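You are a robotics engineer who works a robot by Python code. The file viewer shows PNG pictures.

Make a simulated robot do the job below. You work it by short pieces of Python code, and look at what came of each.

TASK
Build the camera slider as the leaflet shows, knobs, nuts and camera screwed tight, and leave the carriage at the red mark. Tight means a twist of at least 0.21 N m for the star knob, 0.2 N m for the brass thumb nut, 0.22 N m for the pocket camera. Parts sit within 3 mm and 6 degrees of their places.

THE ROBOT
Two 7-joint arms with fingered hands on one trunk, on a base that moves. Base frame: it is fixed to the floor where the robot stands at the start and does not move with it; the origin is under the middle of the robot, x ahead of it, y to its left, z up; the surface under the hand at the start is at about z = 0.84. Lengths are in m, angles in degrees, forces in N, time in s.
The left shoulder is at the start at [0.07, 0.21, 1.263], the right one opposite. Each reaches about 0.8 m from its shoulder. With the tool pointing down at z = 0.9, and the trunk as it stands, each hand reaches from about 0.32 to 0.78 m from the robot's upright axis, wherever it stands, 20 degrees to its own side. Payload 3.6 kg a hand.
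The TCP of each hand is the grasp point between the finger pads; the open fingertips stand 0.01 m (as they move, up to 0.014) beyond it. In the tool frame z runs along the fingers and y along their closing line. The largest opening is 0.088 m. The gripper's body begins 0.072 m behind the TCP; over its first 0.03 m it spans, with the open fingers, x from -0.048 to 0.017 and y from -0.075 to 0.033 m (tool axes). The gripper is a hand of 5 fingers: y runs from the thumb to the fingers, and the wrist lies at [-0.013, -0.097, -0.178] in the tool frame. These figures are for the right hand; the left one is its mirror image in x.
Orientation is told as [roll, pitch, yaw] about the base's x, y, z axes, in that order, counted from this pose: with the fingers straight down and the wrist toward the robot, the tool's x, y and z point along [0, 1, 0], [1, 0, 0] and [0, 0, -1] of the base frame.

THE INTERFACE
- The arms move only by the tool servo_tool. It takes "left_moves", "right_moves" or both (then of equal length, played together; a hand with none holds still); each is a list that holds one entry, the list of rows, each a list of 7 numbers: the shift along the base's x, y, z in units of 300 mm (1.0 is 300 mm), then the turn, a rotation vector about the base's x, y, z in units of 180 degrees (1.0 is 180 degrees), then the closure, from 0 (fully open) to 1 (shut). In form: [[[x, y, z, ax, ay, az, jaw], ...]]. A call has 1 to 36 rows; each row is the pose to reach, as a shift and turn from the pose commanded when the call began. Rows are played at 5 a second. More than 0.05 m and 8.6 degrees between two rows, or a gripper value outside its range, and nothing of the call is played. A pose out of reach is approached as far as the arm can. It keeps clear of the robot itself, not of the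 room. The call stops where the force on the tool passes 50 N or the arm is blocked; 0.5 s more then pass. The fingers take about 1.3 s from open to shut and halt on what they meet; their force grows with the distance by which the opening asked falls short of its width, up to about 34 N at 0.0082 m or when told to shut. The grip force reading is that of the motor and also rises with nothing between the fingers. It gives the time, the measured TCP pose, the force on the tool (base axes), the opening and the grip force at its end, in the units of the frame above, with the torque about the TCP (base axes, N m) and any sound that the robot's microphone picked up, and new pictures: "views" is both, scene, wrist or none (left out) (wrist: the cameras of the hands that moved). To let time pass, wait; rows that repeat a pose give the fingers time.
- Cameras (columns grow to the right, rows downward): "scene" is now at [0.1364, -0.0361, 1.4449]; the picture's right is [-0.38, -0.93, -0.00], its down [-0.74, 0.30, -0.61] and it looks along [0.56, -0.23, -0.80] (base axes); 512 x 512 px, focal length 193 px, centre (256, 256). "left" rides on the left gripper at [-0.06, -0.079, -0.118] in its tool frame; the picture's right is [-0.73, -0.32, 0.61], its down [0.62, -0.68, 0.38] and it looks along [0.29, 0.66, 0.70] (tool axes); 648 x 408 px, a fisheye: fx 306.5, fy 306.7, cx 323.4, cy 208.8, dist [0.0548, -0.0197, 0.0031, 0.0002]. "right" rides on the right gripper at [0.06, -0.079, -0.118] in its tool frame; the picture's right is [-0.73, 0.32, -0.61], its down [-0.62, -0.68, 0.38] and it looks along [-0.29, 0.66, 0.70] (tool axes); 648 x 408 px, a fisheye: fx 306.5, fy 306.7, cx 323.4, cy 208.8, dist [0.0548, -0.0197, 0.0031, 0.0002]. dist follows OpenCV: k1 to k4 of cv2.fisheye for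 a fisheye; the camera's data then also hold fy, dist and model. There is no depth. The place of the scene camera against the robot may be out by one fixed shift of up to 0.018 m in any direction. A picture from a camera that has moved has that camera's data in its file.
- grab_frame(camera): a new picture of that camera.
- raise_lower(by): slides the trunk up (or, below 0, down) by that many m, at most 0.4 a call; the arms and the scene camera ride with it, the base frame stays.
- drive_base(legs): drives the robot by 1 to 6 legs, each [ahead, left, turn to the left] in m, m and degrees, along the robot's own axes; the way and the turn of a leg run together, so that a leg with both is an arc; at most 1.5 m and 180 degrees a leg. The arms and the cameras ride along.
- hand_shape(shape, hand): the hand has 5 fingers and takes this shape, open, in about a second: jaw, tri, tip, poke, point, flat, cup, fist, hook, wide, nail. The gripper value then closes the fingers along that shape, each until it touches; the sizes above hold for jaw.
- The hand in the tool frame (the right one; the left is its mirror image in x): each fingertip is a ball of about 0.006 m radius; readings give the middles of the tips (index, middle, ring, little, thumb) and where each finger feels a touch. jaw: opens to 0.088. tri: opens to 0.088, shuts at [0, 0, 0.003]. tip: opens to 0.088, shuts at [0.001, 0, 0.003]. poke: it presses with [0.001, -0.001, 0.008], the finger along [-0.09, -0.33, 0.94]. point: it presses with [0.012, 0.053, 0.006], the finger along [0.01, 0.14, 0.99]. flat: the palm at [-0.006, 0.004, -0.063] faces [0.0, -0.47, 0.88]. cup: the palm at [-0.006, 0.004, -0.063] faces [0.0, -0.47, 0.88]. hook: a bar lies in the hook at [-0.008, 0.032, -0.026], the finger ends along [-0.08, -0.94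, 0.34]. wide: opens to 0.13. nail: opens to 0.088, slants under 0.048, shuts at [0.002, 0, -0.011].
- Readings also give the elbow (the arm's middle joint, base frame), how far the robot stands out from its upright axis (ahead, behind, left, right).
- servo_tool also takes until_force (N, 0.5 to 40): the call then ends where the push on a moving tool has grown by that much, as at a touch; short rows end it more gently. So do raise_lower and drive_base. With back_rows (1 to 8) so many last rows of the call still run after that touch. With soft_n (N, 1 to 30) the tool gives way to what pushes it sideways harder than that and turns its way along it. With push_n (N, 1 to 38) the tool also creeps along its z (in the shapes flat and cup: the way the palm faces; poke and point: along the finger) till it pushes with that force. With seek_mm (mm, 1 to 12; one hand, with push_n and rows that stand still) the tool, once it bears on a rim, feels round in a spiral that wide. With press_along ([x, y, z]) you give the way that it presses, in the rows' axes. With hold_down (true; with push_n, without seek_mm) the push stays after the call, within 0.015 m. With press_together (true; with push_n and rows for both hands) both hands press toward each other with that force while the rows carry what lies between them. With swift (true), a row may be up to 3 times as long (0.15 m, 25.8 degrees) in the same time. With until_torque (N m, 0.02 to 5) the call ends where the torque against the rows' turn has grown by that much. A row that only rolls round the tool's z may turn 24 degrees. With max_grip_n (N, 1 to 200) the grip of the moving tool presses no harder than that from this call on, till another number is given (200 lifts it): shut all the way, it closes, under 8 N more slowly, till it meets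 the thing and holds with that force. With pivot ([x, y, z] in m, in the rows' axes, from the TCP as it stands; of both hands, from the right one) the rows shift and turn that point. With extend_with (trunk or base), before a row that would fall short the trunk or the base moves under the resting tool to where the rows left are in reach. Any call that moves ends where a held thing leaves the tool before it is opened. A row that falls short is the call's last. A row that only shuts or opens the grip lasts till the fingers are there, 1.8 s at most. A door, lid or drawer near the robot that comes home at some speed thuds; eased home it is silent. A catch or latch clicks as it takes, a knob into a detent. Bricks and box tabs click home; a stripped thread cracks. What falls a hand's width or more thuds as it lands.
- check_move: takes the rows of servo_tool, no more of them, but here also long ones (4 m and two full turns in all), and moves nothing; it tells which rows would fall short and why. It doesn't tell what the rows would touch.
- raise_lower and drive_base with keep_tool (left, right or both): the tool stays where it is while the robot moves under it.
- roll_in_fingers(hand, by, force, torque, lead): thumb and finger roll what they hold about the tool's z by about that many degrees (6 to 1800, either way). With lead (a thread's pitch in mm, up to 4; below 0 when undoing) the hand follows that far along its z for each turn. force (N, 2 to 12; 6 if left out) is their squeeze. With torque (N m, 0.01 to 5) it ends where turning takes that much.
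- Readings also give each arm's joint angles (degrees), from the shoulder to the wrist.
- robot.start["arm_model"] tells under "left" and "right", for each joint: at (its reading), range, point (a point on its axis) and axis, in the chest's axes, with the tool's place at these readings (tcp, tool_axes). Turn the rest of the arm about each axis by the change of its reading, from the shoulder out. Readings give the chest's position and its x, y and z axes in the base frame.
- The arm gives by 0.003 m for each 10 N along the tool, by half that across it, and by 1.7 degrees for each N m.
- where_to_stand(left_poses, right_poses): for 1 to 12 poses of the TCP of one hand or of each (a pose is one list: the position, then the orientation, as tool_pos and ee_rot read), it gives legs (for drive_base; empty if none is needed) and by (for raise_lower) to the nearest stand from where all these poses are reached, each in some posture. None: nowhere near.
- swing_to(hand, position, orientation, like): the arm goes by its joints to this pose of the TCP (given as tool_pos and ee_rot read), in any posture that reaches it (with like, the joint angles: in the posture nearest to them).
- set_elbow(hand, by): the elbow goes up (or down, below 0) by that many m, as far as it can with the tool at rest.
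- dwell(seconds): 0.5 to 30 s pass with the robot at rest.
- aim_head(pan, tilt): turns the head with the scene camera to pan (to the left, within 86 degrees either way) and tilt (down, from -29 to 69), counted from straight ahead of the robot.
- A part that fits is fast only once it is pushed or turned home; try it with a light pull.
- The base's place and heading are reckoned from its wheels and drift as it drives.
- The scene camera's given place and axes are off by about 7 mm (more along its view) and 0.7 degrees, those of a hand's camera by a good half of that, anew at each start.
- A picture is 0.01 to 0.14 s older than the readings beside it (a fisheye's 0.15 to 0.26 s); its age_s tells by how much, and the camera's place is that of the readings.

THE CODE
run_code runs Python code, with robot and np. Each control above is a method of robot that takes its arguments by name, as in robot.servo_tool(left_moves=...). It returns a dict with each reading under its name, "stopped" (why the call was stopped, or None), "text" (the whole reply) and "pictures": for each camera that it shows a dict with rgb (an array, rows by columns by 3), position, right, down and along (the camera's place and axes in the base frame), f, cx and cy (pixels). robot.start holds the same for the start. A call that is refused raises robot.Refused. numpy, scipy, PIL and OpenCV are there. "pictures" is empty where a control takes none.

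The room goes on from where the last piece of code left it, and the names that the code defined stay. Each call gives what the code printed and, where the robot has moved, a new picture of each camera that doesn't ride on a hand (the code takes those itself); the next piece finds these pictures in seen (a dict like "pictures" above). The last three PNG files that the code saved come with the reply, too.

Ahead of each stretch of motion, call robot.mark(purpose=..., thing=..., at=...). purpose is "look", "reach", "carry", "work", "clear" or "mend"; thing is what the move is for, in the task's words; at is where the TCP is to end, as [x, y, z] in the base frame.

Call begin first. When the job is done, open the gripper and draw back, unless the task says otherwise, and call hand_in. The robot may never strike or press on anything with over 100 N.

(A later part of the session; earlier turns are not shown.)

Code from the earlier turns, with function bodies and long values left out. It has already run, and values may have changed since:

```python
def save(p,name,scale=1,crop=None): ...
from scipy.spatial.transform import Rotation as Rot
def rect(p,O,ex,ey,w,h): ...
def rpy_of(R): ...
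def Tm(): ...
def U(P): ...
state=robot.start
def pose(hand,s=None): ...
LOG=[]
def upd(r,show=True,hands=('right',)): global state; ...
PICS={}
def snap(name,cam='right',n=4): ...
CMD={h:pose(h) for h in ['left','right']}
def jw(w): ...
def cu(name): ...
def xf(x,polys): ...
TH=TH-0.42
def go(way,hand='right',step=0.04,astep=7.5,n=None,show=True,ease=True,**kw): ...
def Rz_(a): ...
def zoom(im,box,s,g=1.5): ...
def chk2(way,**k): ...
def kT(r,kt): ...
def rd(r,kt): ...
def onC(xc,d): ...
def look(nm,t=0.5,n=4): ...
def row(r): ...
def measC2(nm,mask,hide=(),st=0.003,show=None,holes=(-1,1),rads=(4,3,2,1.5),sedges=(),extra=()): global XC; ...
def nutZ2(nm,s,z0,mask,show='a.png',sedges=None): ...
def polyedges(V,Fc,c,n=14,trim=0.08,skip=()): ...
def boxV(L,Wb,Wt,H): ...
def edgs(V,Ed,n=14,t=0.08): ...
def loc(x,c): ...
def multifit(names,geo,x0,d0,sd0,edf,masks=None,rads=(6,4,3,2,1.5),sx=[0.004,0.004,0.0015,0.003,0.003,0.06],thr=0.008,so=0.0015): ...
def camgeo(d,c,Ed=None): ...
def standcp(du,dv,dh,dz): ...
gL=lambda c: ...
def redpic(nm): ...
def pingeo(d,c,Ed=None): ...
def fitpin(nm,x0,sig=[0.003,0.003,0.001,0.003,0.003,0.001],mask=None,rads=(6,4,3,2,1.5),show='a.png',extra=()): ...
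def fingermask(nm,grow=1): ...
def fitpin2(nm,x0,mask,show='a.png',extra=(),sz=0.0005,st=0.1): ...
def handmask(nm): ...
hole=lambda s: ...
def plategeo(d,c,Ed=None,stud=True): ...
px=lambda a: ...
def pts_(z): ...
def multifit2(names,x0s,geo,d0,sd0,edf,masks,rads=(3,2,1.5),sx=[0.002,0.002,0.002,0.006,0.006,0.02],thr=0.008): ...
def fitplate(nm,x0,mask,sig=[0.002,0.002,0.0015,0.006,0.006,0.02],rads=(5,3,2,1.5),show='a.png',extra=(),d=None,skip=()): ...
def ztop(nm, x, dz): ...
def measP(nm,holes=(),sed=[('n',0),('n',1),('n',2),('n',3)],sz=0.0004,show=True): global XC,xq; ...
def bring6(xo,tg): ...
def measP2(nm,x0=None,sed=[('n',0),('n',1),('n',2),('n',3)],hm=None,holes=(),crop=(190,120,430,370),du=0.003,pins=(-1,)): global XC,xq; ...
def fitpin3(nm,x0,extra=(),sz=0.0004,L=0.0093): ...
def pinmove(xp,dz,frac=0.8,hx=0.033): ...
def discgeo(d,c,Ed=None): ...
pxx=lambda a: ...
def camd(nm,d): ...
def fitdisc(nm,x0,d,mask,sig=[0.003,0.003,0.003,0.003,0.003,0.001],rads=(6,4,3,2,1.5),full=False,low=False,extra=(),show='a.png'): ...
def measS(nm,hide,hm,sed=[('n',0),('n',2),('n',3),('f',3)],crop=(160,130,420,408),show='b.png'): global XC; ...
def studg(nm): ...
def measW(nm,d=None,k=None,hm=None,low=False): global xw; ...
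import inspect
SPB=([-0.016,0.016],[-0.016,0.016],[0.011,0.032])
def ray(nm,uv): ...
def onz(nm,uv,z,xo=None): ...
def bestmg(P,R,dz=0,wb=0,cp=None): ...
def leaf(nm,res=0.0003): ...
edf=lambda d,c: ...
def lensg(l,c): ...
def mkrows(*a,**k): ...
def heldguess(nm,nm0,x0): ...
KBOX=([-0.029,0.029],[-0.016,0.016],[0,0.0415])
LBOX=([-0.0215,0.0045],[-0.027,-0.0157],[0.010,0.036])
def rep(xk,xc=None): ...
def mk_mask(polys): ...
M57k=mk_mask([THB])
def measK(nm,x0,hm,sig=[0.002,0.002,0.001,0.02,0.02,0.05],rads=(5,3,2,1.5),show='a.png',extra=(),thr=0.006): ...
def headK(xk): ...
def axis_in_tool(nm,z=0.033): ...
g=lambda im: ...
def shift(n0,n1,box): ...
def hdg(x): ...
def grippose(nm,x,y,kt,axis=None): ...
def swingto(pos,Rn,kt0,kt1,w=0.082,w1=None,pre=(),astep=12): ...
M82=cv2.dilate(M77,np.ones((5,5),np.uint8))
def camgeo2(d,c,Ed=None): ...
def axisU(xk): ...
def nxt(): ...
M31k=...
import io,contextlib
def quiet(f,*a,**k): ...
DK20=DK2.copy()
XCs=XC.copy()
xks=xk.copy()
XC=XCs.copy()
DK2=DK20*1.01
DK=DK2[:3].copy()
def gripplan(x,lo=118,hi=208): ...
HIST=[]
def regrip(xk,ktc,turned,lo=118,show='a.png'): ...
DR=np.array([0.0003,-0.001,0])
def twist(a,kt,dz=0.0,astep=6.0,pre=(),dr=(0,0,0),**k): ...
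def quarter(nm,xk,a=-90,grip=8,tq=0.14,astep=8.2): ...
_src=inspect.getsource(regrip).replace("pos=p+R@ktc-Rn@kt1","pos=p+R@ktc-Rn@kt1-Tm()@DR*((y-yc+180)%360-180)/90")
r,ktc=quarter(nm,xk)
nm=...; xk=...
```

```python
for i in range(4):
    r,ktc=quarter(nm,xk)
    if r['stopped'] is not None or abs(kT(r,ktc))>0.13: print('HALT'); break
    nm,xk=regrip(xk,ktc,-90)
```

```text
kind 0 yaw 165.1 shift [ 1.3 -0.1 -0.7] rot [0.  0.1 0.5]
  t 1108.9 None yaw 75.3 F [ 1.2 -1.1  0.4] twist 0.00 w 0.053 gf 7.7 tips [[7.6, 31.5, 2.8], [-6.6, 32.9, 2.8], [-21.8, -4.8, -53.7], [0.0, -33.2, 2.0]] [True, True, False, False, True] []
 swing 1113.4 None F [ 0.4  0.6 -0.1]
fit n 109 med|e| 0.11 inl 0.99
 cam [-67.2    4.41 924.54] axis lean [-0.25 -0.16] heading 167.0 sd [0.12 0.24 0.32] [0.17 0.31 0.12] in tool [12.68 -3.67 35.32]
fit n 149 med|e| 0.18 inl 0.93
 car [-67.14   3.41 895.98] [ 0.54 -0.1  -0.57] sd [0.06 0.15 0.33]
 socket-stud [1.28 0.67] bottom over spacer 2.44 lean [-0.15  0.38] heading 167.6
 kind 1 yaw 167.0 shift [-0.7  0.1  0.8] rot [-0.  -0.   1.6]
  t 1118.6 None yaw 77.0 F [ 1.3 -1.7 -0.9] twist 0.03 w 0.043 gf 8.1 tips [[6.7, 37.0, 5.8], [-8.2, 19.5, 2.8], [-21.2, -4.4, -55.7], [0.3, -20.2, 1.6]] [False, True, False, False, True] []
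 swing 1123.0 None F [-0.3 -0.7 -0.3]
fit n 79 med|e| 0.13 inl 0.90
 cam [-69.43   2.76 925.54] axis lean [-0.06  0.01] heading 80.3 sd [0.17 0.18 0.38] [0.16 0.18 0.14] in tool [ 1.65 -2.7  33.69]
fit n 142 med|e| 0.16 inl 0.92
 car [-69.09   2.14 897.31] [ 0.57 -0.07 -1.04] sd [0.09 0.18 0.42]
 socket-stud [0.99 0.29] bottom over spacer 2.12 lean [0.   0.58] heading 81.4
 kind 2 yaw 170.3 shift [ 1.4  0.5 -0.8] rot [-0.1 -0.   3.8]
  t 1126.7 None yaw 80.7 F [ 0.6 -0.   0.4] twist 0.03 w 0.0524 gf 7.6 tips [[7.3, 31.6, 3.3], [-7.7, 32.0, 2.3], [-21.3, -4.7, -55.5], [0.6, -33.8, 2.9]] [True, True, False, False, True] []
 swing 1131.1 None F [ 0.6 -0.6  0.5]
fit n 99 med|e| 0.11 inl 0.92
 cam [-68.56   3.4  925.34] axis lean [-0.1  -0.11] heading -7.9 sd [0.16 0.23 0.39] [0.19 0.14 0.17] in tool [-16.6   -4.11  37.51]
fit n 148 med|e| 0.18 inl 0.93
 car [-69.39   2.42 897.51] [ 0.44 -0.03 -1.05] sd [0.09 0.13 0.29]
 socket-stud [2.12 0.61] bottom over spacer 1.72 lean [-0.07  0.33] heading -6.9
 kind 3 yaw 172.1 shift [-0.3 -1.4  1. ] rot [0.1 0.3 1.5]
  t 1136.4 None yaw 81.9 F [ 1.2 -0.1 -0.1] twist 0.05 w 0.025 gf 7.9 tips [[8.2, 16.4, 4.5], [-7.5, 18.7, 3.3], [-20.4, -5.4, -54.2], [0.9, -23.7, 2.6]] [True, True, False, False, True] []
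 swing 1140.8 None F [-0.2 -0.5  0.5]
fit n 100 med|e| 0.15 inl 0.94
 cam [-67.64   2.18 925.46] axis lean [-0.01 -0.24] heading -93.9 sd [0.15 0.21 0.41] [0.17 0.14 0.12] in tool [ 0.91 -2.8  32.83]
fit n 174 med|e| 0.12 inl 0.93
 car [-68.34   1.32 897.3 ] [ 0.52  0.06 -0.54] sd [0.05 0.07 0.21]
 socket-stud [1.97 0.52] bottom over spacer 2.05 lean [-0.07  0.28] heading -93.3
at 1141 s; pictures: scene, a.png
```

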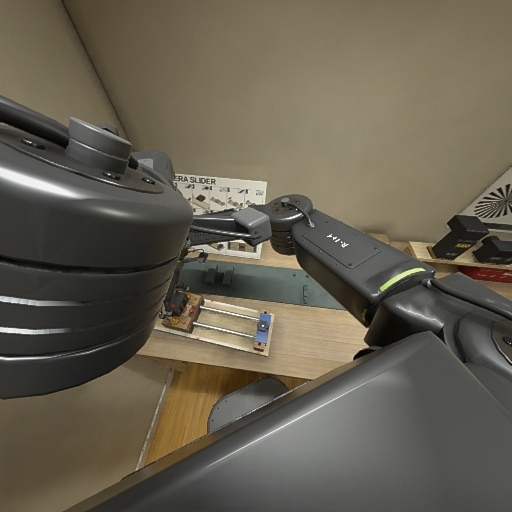

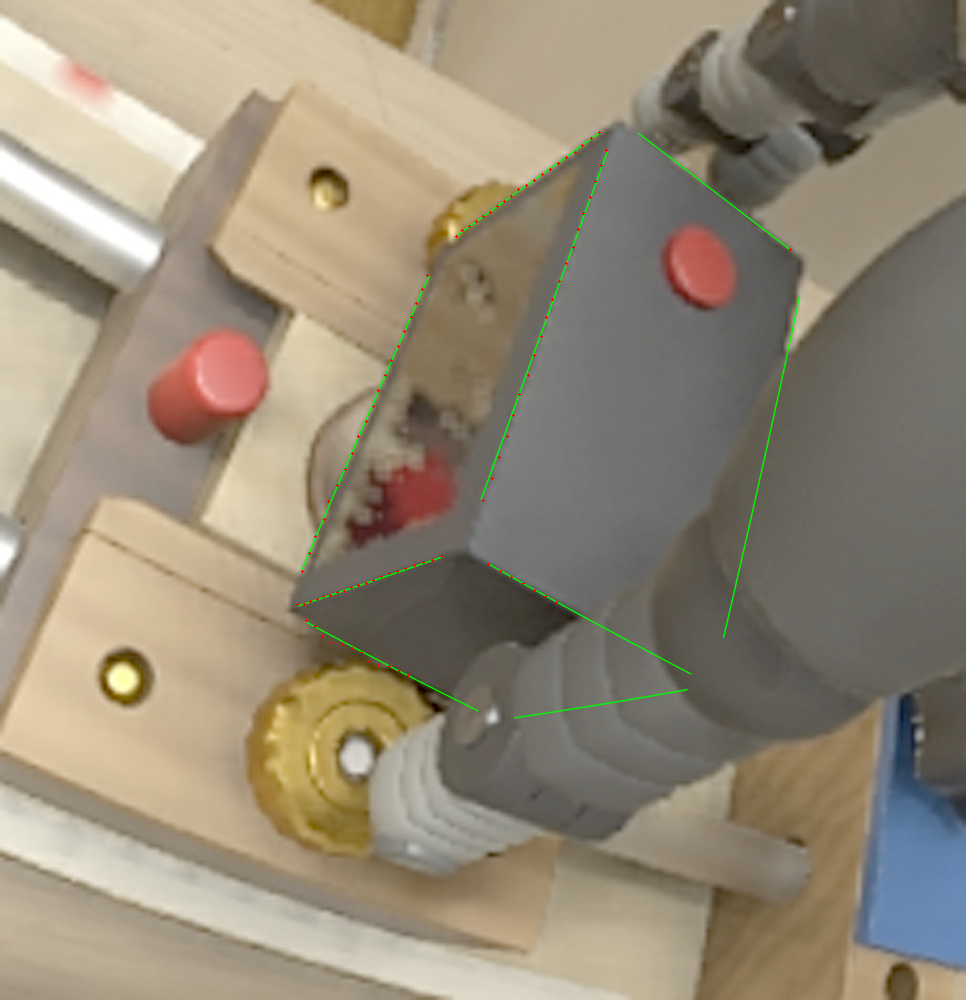

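```python
def axisU(xk):
    a=xf(xk,[np.array([[0,0,DK[2]]])])[0][0]; b=onC(XC,[0,0.0011,0]); m=a.copy(); m[1]=0.6*a[1]+0.4*b[1]; return m
for i in range(4):
    a=74-gripplan(xk)[0]
    r,ktc=quarter(nm,xk,a=a)
    if r['stopped'] is not None or abs(kT(r,ktc))>0.12: print('HALT'); break
    nm,xk=regrip(xk,ktc,a+2.0)
```

```text
kind 0 yaw 176.1 shift [ 1.1  0.6 -1.6] rot [-0.  -0.2  4.3]
  t 1146.2 None yaw 74.2 F [ 2.4 -1.2 -1.2] twist 0.04 w 0.0614 gf 8.2 tips [[6.9, 38.3, 6.3], [-7.7, 31.6, 4.2], [-20.8, -4.1, -55.1], [-0.8, -33.4, 3.4]] [True, True, False, False, True] []
 swing 1150.9 None F [-0.5  0.6  0.1]
fit n 119 med|e| 0.08 inl 0.98
 cam [-67.29   3.41 926.45] axis lean [-0.23  0.09] heading 165.7 sd [0.11 0.22 0.28] [0.16 0.26 0.11] in tool [13.41 -4.61 34.54]
fit n 148 med|e| 0.17 inl 0.91
 car [-68.07   2.4  899.35] [ 0.4  -0.05 -1.03] sd [0.06 0.14 0.33]
 socket-stud [2.08 0.62] bottom over spacer 0.99 lean [-0.19  0.49] heading 166.8
 kind 1 yaw 165.7 shift [ 0.4 -1.   0. ] rot [ 0.1 -0.1  1.5]
  t 1155.9 None yaw 74.3 F [ 1.9 -0.1  0.6] twist 0.05 w 0.0258 gf 8.4 tips [[6.6, 17.3, 3.5], [-8.1, 19.5, 3.8], [-20.3, -4.9, -55.2], [-0.5, -21.7, 2.9]] [True, True, False, False, True] []
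 swing 1160.4 None F [-0.3 -0.3  0.5]
fit n 66 med|e| 0.14 inl 0.86
 cam [-66.18   3.34 923.72] axis lean [-0.06  0.07] heading 77.3 sd [0.16 0.17 0.31] [0.18 0.18 0.17] in tool [ 1.2  -3.17 33.94]
fit n 139 med|e| 0.19 inl 0.96
 car [-67.93   2.19 896.27] [ 0.26 -0.03 -0.75] sd [0.09 0.17 0.41]
 socket-stud [3.04 0.7 ] bottom over spacer 1.34 lean [-0.03  0.33] heading 78.1
 kind 2 yaw 167.3 shift [ 1.2  0.1 -0.5] rot [-0.1  0.1  3.2]
  t 1164.5 None yaw 73.7 F [ 1.2  0.8 -1.9] twist 0.05 w 0.0542 gf 7.8 tips [[6.8, 30.8, 4.3], [-7.2, 31.5, 3.2], [-21.2, -3.9, -54.9], [0.3, -35.2, 3.4]] [True, True, False, False, True] []
 swing 1168.8 None F [0.3 0.6 0. ]
fit n 102 med|e| 0.13 inl 0.91
 cam [-65.55   2.17 923.45] axis lean [-0.08  0.1 ] heading -15.3 sd [0.18 0.21 0.38] [0.19 0.15 0.17] in tool [-15.88  -1.71  38.4 ]
fit n 144 med|e| 0.19 inl 0.94
 car [-67.73   1.78 897.3 ] [ 0.2   0.18 -0.76] sd [0.11 0.14 0.35]
 socket-stud [ 3.39 -0.08] bottom over spacer 0.06 lean [-0.26  0.3 ] heading -14.5
 kind 3 yaw 164.7 shift [1.  1.  1.9] rot [-0.   0.   0.9]
  t 1174.0 None yaw 74.1 F [ 1.9  1.4 -0.8] twist 0.02 w 0.044 gf 7.9 tips [[6.8, 39.7, 5.2], [-6.9, 19.4, 3.7], [-20.6, -3.5, -54.7], [0.3, -21.4, 1.9]] [False, True, False, False, True] []
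 swing 1178.3 None F [-1.  -0.6  0. ]
fit n 106 med|e| 0.13 inl 0.97
 cam [-64.3    3.7  923.72] axis lean [-0.18  0.12] heading -105.9 sd [0.12 0.13 0.21] [0.15 0.14 0.11] in tool [-0.14 -4.83 33.41]
fit n 139 med|e| 0.14 inl 0.93
 car [-66.7    2.96 897.27] [ 0.15  0.08 -0.76] sd [0.09 0.16 0.39]
 socket-stud [3.66 0.24] bottom over spacer 0.35 lean [-0.27  0.26] heading -105.2
at 1178 s; pictures: scene, a.png
```

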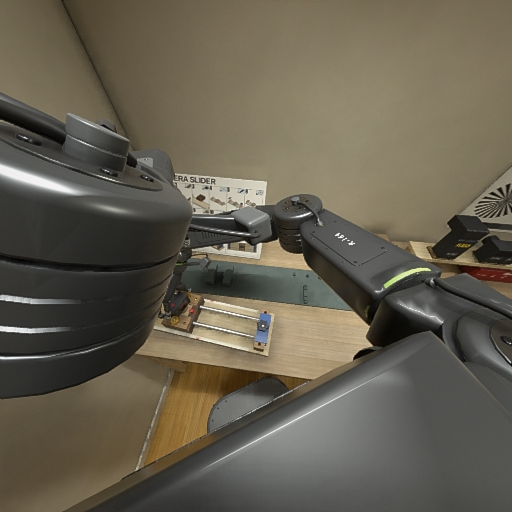

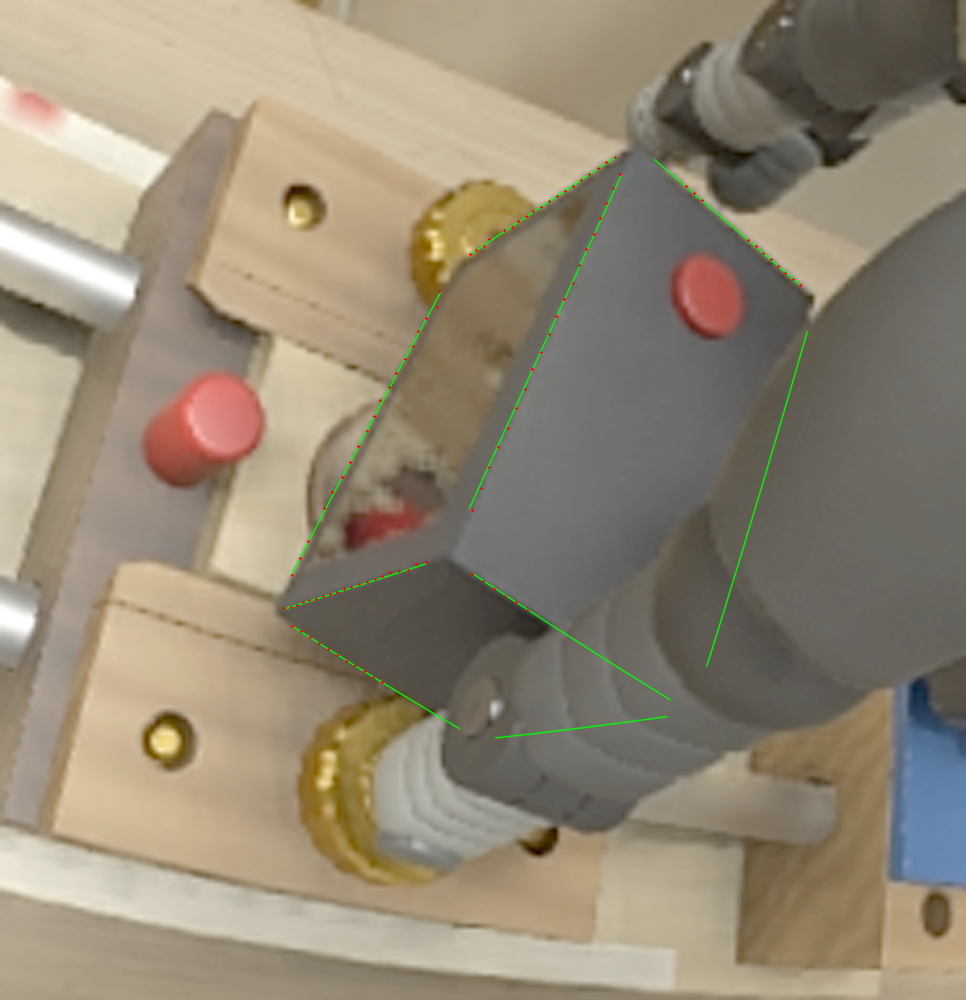

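```python
a=74-gripplan(xk)[0]
r,ktc=quarter(nm,xk,a=a,grip=20,tq=0.2,astep=6)
r2=robot.dwell(seconds=0.5); upd(r2,show=False); rd(r2,ktc); print(r2['right_mean force'])
```

```text
kind 0 yaw 164.1 shift [-0.3 -1.6 -1.1] rot [-0.1 -0.1  0. ]
  t 1183.5 None yaw 74.0 F [ 0.7 -2.1 -0. ] twist 0.04 w 0.0534 gf 19.7 tips [[7.1, 36.5, 4.6], [-6.5, 34.1, 3.4], [-20.8, -3.3, -56.1], [0.5, -29.4, 3.4]] [True, True, False, False, True] []
  t 1184.0 None yaw 74.0 F [ 1.1 -1.2 -0.7] twist 0.05 w 0.0534 gf 20.2 tips [[7.1, 36.5, 4.6], [-6.5, 34.1, 3.4], [-20.8, -3.3, -56.1], [0.5, -29.4, 3.4]] [True, True, False, False, True] []
[-1.21, -0.46, -0.01]
at 1184 s; pictures: scene
```

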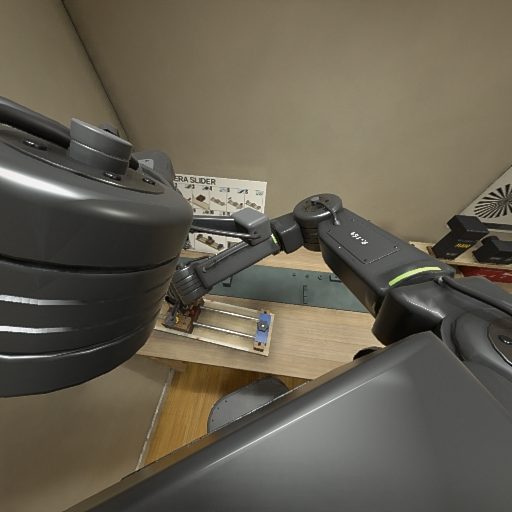

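```python
nm,xk=regrip(xk,ktc,a+2.0)
```

```text
swing 1188.3 None F [-0.3 -0.5  0.3]
fit n 118 med|e| 0.09 inl 0.99
 cam [-68.5    2.84 923.5 ] axis lean [-0.21  0.1 ] heading 164.1 sd [0.13 0.25 0.3 ] [0.17 0.27 0.11] in tool [10.77 -1.51 34.88]
fit n 149 med|e| 0.17 inl 0.91
 car [-68.52   1.57 897.36] [ 0.21 -0.02 -0.79] sd [0.06 0.15 0.34]
 socket-stud [1.31 0.77] bottom over spacer 0.04 lean [-0.2  0.3] heading 164.9
at 1188 s; pictures: scene, a.png
```

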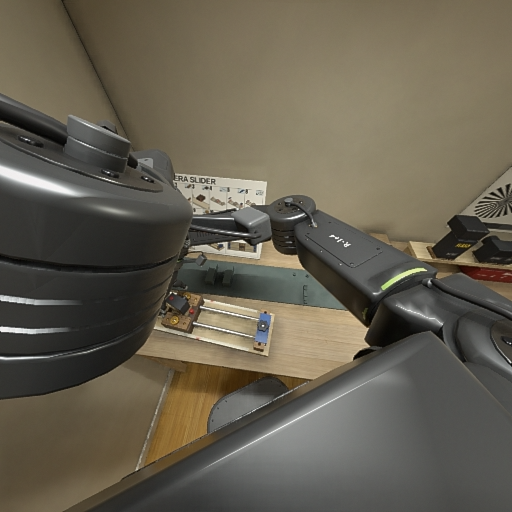

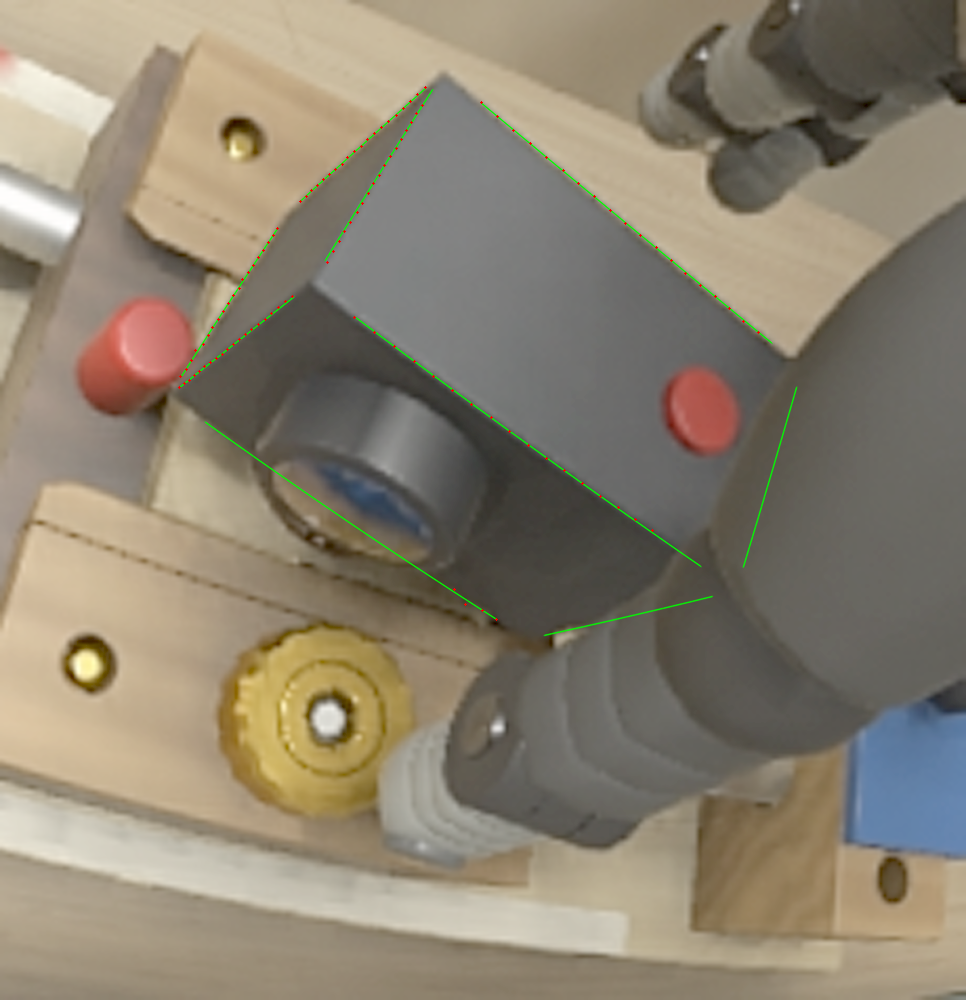

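```python
a=74-gripplan(xk)[0]
r,ktc=quarter(nm,xk,a=a,grip=20,tq=0.2,astep=6)
if r['stopped'] is None and abs(kT(r,ktc))<0.1: nm,xk=regrip(xk,ktc,a+2.0)
else: snap('Rh'); save(zoom(PICS['Rh']['rgb'],(170,170,400,408),4,1.8),'b.png')
```

```text
kind 1 yaw 164.1 shift [-2.3  1.8  0.4] rot [0.2 0.  0.2]
  t 1194.0 None yaw 74.3 F [ 1.5 -1.1 -1. ] twist -0.00 w 0.0229 gf 19.7 tips [[7.0, 19.1, 3.3], [-8.0, 17.2, 2.9], [-21.1, -4.1, -55.5], [0.9, -19.8, 2.3]] [True, True, False, False, True] []
 swing 1198.4 None F [-0.4  0.  -0.1]
fit n 83 med|e| 0.14 inl 0.94
 cam [-68.54   3.32 922.13] axis lean [-0.05  0.04] heading 73.8 sd [0.15 0.15 0.23] [0.16 0.16 0.14] in tool [ 0.61 -3.9  34.25]
fit n 136 med|e| 0.18 inl 0.94
 car [-69.27   1.89 896.19] [ 0.19 -0.01 -0.47] sd [0.09 0.17 0.41]
 socket-stud [2.02 0.92] bottom over spacer -0.17 lean [-0.04  0.23] heading 74.3
at 1198 s; pictures: scene, a.png
```

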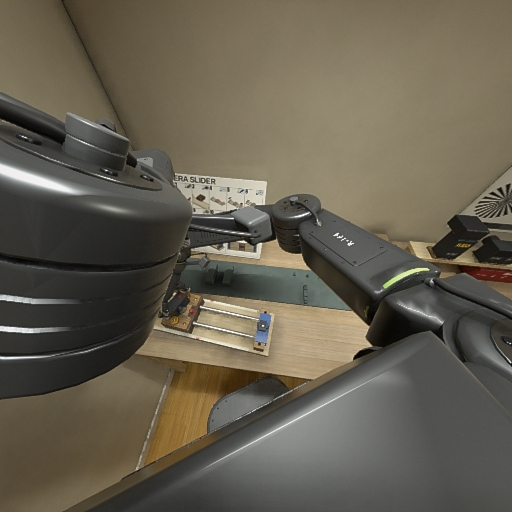

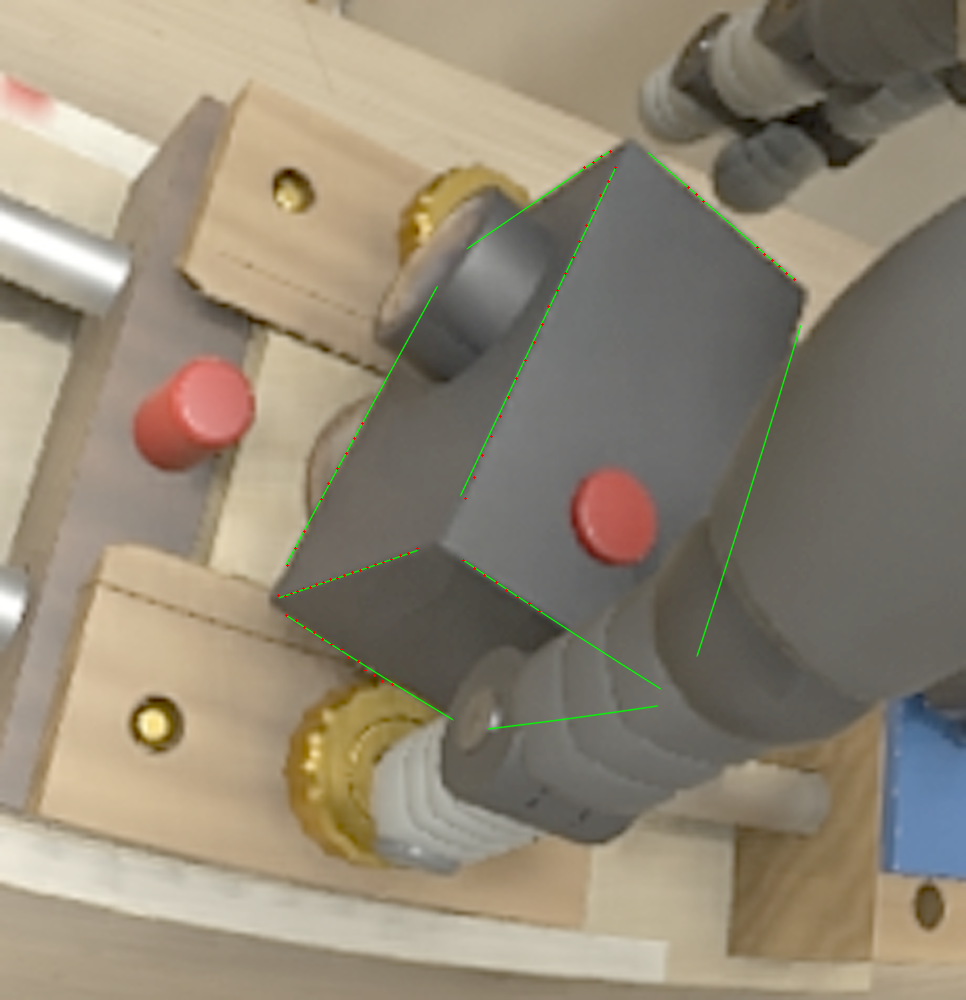

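```python
y0=gripplan(xk)[0]; a=-(hdg(xk)-9.0)
r,ktc=quarter(nm,xk,a=a,grip=25,tq=0.22,astep=6)
r2=robot.dwell(seconds=0.5); upd(r2,show=False); rd(r2,ktc)
nmh=nxt(); snap(nmh); x=xk.copy(); x[3:]=[0,0,np.radians(rpy_of(pose('right')[1])[2]-TH-90)]
xh=measK(nmh,x,M57k,sig=[0.003,0.003,0.0015,0.015,0.015,0.1],rads=(9,6,3,2,1.5)); measS(nmh,[(xh,KBOX),(xh,LBOX),(XC,SPB)],M57k,show=None); rep(xh)
```

```text
kind 2 yaw 163.8 shift [ 0.6 -0.4 -0.2] rot [-0.1 -0.  -0.4]
  t 1202.5 None yaw 99.0 F [ 2.2  1.3 -1.5] twist 0.05 w 0.0458 gf 25.1 tips [[6.6, 31.1, 2.8], [-6.8, 30.6, 3.0], [-21.2, -4.5, -55.0], [-0.2, -32.6, 2.7]] [True, True, False, False, True] []
  t 1203.0 None yaw 99.0 F [ 1.6  2.  -2.4] twist 0.05 w 0.0458 gf 25.1 tips [[6.6, 31.1, 2.8], [-6.8, 30.6, 3.0], [-21.2, -4.5, -55.0], [-0.2, -32.6, 2.7]] [True, True, False, False, True] []
fit n 91 med|e| 0.16 inl 0.89
 cam [-67.09   3.34 923.82] axis lean [-0.02  1.47] heading 9.4 sd [0.14 0.12 0.18] [0.19 0.19 0.14] in tool [ 0.14 -3.59 34.28]
fit n 199 med|e| 0.16 inl 0.92
 car [-68.2    1.62 897.24] [ 0.57 -0.06 -1.27] sd [0.06 0.05 0.17]
 socket-stud [2.39 1.41] bottom over spacer 0.46 lean [0.   2.04] heading 10.7
at 1203 s; pictures: scene, a.png
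```

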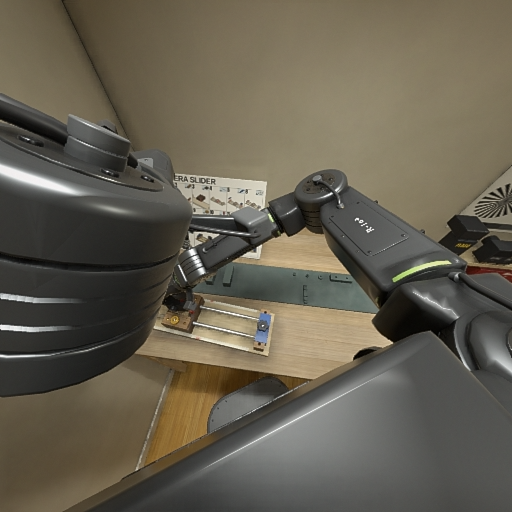

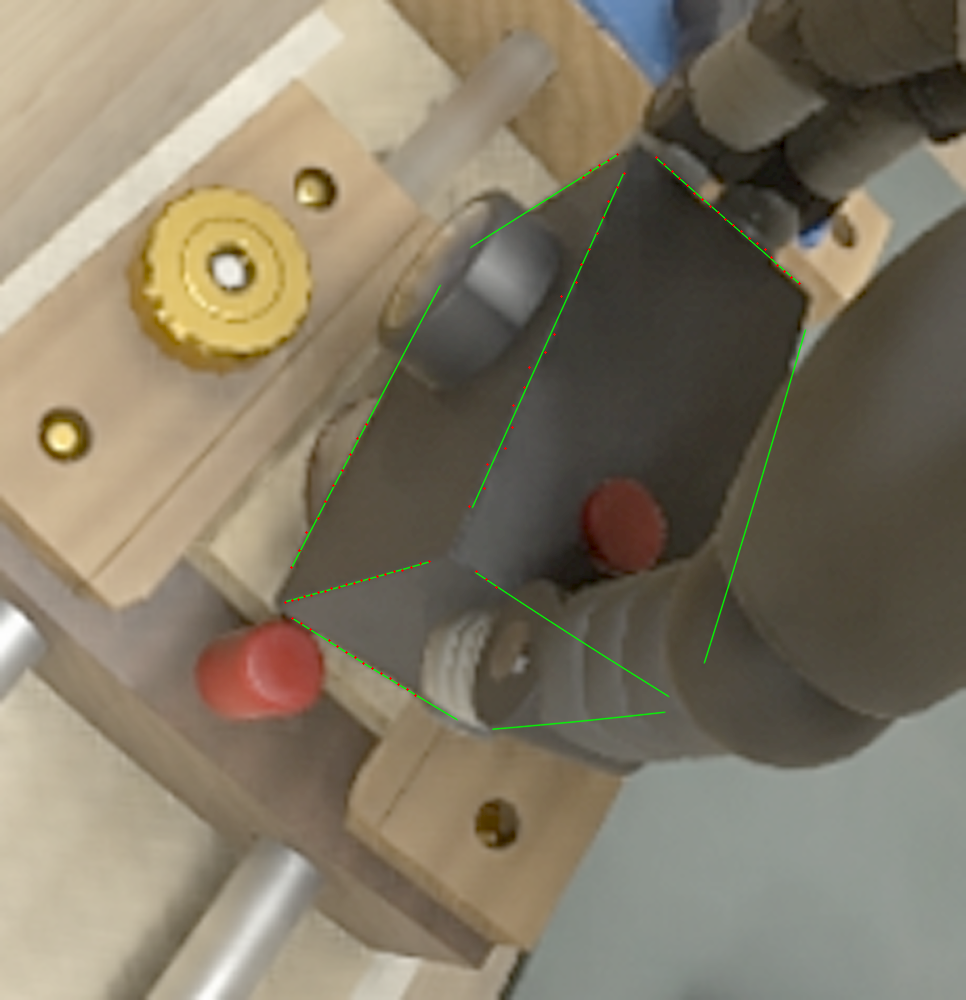

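```python
r=twist(-25,ktc,dz=0.0001,astep=4,dr=(0,-0.0012,0),until_torque=0.18); rd(r,ktc)
r2=robot.dwell(seconds=0.5); upd(r2,show=False); rd(r2,ktc)
```

```text
t 1204.9 None yaw 73.9 F [ 1.4 -0.8 -0.6] twist 0.09 w 0.0454 gf 25.1 tips [[6.6, 31.1, 2.8], [-6.8, 30.6, 3.0], [-21.2, -4.5, -55.0], [-0.2, -32.6, 2.7]] [True, True, False, False, True] []
  t 1205.4 None yaw 73.9 F [ 0.7  0.2 -0.5] twist 0.09 w 0.0454 gf 25.3 tips [[6.6, 31.1, 2.8], [-6.8, 30.6, 3.0], [-21.2, -4.5, -55.0], [-0.2, -32.6, 2.7]] [True, True, False, False, True] []
at 1205 s; pictures: scene
```

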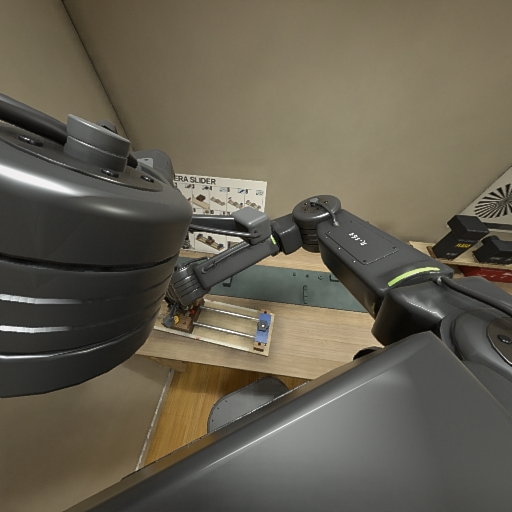

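```python
nm,xk=regrip(xk,ktc,a-25+1.5)
print([ (l['t'],l['right_ft_torque']) for l in LOG[-3:]])
```

```text
swing 1209.9 None F [ 0.3 -0.4 -0.3]
fit n 100 med|e| 0.11 inl 0.95
 cam [-67.11   3.26 922.54] axis lean [-0.12  0.11] heading -15.0 sd [0.18 0.22 0.39] [0.19 0.15 0.17] in tool [-16.02  -4.48  37.28]
fit n 150 med|e| 0.19 inl 0.92
 car [-68.57   2.87 897.7 ] [ 0.32  0.01 -0.74] sd [0.1  0.12 0.3 ]
 socket-stud [ 2.74 -0.05] bottom over spacer -1.26 lean [-0.14  0.42] heading -14.3
[(1204.9, [0.0, 0.02, 0.09]), (1205.4, [-0.01, 0.02, 0.09]), (1209.9, [0.01, -0.04, 0.01])]
at 1210 s; pictures: scene, a.png
```

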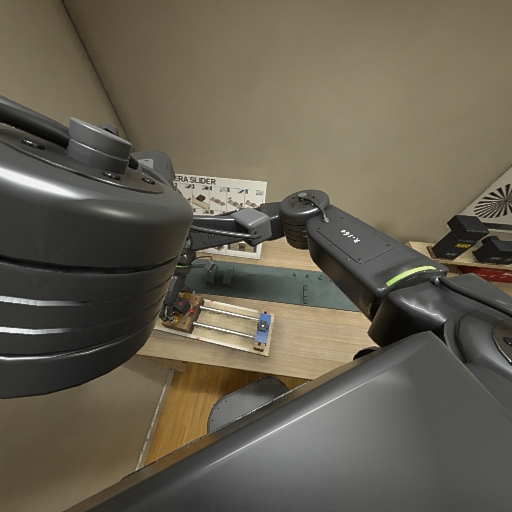

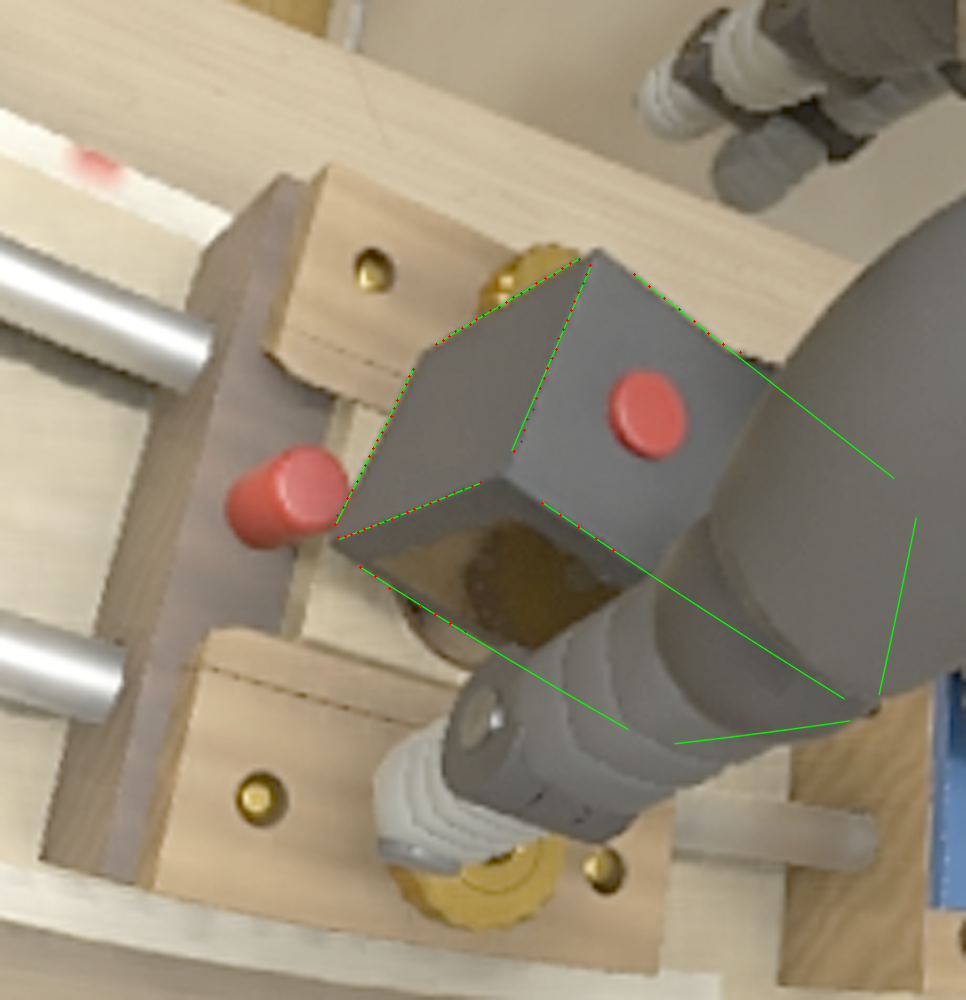

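```python
a=74-gripplan(xk)[0]
r,ktc=quarter(nm,xk,a=a,grip=28,tq=0.2,astep=4.5)
r2=robot.dwell(seconds=0.5); upd(r2,show=False); rd(r2,ktc)
nmh=nxt(); snap(nmh); x=xk.copy(); x[3:]=[0,0,np.radians(rpy_of(pose('right')[1])[2]-TH-180+3)]
xh=measK(nmh,x,M31k,sig=[0.003,0.003,0.0015,0.015,0.015,0.1],rads=(9,6,3,2,1.5)); measS(nmh,[(xh,KBOX),(xh,LBOX),(XC,SPB)],M31k,show=None); rep(xh)
```

```text
kind 3 yaw 165.0 shift [ 0.8 -1.8  0.8] rot [-0.   0.   0.9]
  t 1217.3 None yaw 74.2 F [ 3.8 -0.6 -1.8] twist 0.41 w 0.0215 gf 28.0 tips [[4.1, 15.6, 2.5], [-9.0, 18.9, 3.4], [-21.3, -4.1, -54.7], [-3.8, -20.3, 1.9]] [True, True, False, False, True] []
  t 1217.8 None yaw 74.2 F [ 3.5 -0.5 -1.3] twist 0.34 w 0.0215 gf 27.8 tips [[4.4, 16.9, 2.4], [-9.0, 18.9, 3.4], [-21.3, -4.1, -54.7], [-3.8, -20.3, 1.9]] [True, True, False, False, True] []
fit n 78 med|e| 0.15 inl 0.91
 cam [-68.65   2.03 922.84] axis lean [-0.09  2.13] heading -97.2 sd [0.37 0.29 0.69] [0.28 0.39 0.28] in tool [-17.52  -1.75  35.7 ]
fit n 189 med|e| 0.19 inl 0.90
 car [-68.98   1.11 897.12] [-0.62  0.01 -1.48] sd [0.06 0.06 0.17]
 socket-stud [1.61 0.05] bottom over spacer -0.37 lean [-0.15  1.51] heading -95.7
at 1218 s; pictures: scene, a.png
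```

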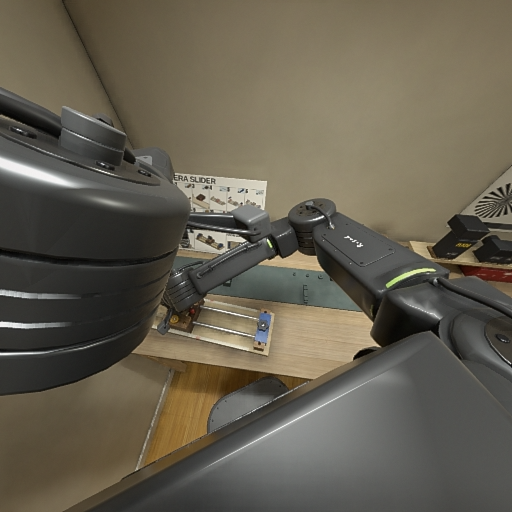

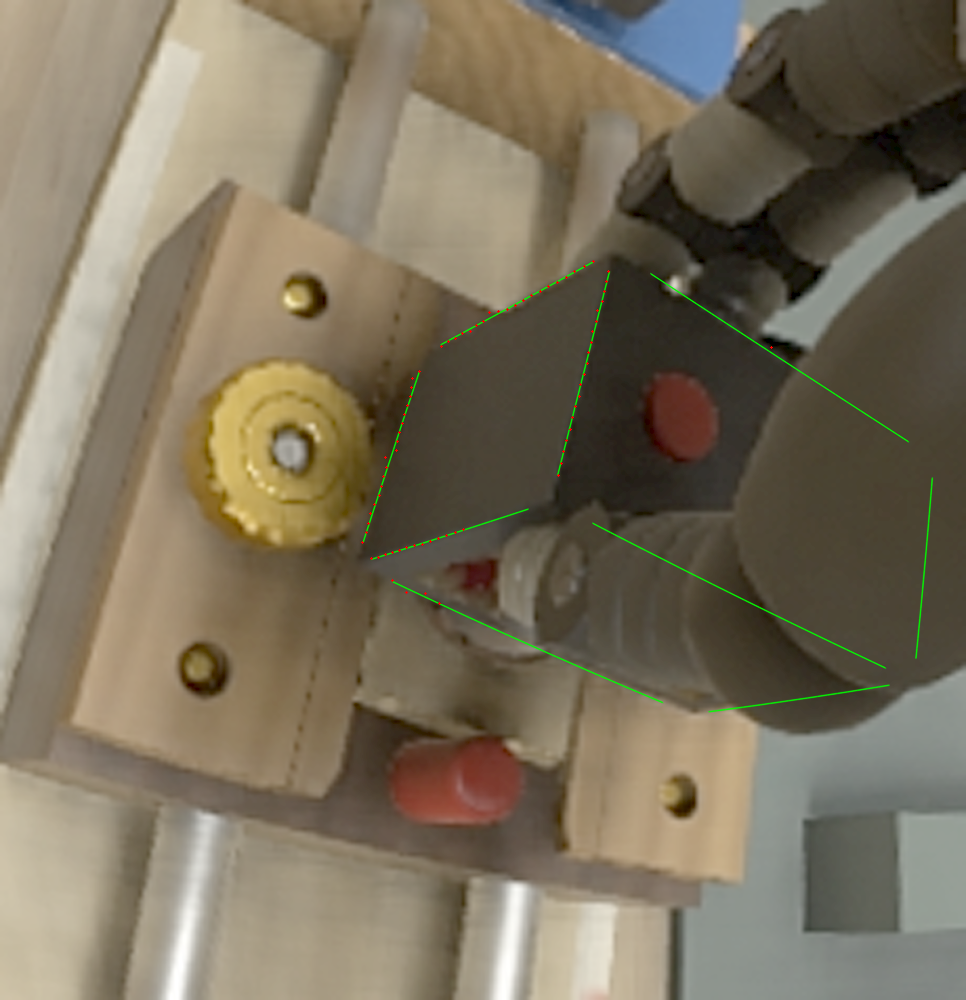

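```python
print([ {k:v for k,v in l.items() if 'sound' in k or 'heard' in k or 'micro' in k} for l in LOG[-45:] if any('sound' in k or 'heard' in k or 'micro' in k for k in l)])
print(LOG[-2]['text'][-400:])
def marks(nm,xc,show=False):
    p=cu(nm); Rc=Rot.from_rotvec([0,0,xc[5]]); out=[]; ims=[]
    for s in(-1,1):
        o=np.array([-0.002,s*0.0635+0.001,xc[2]-0.0375]); res=0.0001; ex=Rc.apply([1,0,0]); ey=Rc.apply([0,-1,0])
        org=o-ex*0.015-ey*0.012; im=rect(p,org,ex*res,ey*res,300,240).astype(float); ims.append(im.astype(np.uint8))
        red=(im[...,0]-im[...,1])/(im[...,0]+im[...,1]+1); w=np.clip(red-0.15,0,None)
        if w.sum()<20: out.append(None); continue
        j,i=np.meshgrid(np.arange(300),np.arange(240)); c=org+ex*res*(w*j).sum()/w.sum()+ey*res*(w*i).sum()/w.sum()
        out.append((Rc.inv().apply(c-xc[:3])[:2]*1000).round(1).tolist()+[round(c[0]*1000,1)])
    return out,np.vstack(ims[::-1])
ims=[]
for nm_,x_,xc_ in HIST[-6:]:
    o,im=marks(nm_,xc_); print(nm_,(xc_[:2]*1000).round(1),o); ims.append(im)
o,im=marks(nmh,XC); print(nmh,o); ims.append(im)
save(np.hstack(ims[-5:]),'a.png')
```

```text
[]
68.9]
right_elbow: [0.4625, -0.3892, 1.2053]
right joints allow a turn about the tool's z of: [70.0, -40.0]
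trunk travel left (down, up): [-0.846, 0.094]
robot x, y, heading: [0.0671, -0.2007, 9.7]
stands out: [0.477, 0.267, 0.337, 0.313]
chest position: [0.0683, -0.1982, 1.3088]
chest axes: [[0.9854, 0.1702, -0.0018], [-0.1702, 0.9854, -0.0007], [0.0016, 0.001, 1.0]]
head pan, tilt: [-22.2, 52.6]
R258 [-67.9   2.2] [[69.2, -63.0, np.float64(0.4)], [67.0, 62.1, np.float64(-0.1)]]
R259 [-67.7   1.8] [[69.0, -63.0, np.float64(0.4)], [66.8, 62.0, np.float64(-0.1)]]
R260 [-66.7   3. ] [[68.8, -63.0, np.float64(1.3)], [66.9, 62.0, np.float64(1.0)]]
R261 [-68.5   1.6] [[69.1, -62.4, np.float64(-0.3)], [67.4, 62.8, np.float64(-0.3)]]
R262 [-69.3   1.9] [[69.1, -62.5, np.float64(-0.7)], [67.2, 62.7, np.float64(-1.6)]]
R264 [-68.6   2.9] [[68.7, -62.7, np.float64(-0.6)], [66.7, 62.3, np.float64(-1.1)]]
R265 [[69.9, -61.0, np.float64(-0.7)], None]
at 1218 s; pictures: a.png
```

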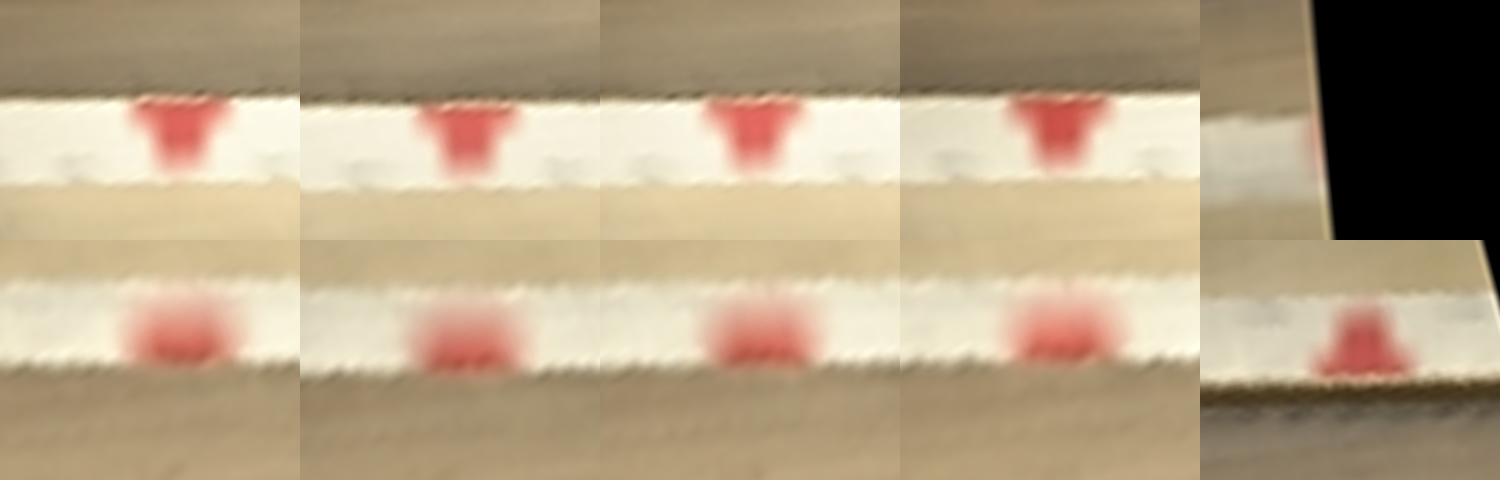

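```python
p,R=CMD['right']; c=p+R@ktc
R1_=Rz_(5.0)@R; p1=c+Tm()@np.array([0,-0.0014,0])-R1_@ktc
p2=p1+Tm()@np.array([0.069,-0.0005,0])
way=[(p1,R1_,None),(p1+(p2-p1)*0.05,R1_,None),(p1+(p2-p1)*0.93,R1_,None,0.005),(p2,R1_,None,0.002)]
chk2(way)
robot.mark(purpose='work',thing='carriage',at=[float(v) for v in p2])
r=go(way[:1],max_grip_n=14,ease=False); rd(r,ktc)
r=go(way[1:],until_force=4.5); rd(r,ktc)
nm2=nxt(); look(nm2); print((np.array(state['right_mean force'])@Tm()).round(2)); save(PICS[nm2],'c.png',2)
```

```text
18 every row is in reach
t 1218.6 stopped: None
  right uvz [-0.0733 -0.0126  0.959 ] rot [ 0.2 -1.2 79.3] F(uvz) [-2.1  0.2 -0.3] T [0.04 0.03 0.21] w 0.0209 gf 15.0 q [72.2, 14.8, -103.8, 104.6, 33.3, -55.6, 64.2]
   right_touch : [[0.0087, 0.0136, 0.0045], [-0.008, 0.0147, 0.0025], None, None, [0.0014, -0.0176, 0.0026]]
   right joints allow a turn about the tool's z of : [70.0, -30.0]
  err mm [-2.7  0.7 -0.4] deg [-0.    0.05  0.56] chest z 1.3094 elbow [0.2642 0.1324 1.2094]
  t 1218.6 None yaw 79.3 F [0.1 2.1 0.3] twist 0.17 w 0.0209 gf 15.0 tips [[9.4, 17.5, 4.3], [-7.9, 19.5, 2.4], [-21.3, -4.1, -54.7], [1.5, -21.3, 2.7]] [True, True, False, False, True] []
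t 1222.5 stopped: None
  right uvz [-0.003  -0.0143  0.9582] rot [ 0.2 -1.3 79.1] F(uvz) [-1.1 -0.6  1. ] T [0.02 0.06 0.09] w 0.0238 gf 14.7 q [70.4, 25.8, -105.8, 119.2, 26.4, -59.1, 67.7]
   right_touch : [[0.0068, 0.0144, 0.0041], [-0.0084, 0.0147, 0.0033], None, None, [-0.0001, -0.0183, 0.0022]]
   right joints allow a turn about the tool's z of : [80.0, -40.0]
  err mm [-1.3 -0.5 -1.2] deg [0.02 0.15 0.36] chest z 1.3111 elbow [0.3249 0.151  1.2074]
  t 1222.5 None yaw 79.1 F [ 0.8  1.  -1. ] twist 0.07 w 0.0238 gf 14.7 tips [[7.3, 17.4, 3.4], [-8.5, 18.7, 4.9], [-21.3, -4.1, -54.7], [-0.1, -20.8, 1.7]] [True, True, False, False, True] []
[-1.38  0.6  -0.04]
at 1223 s; pictures: scene, c.png
```

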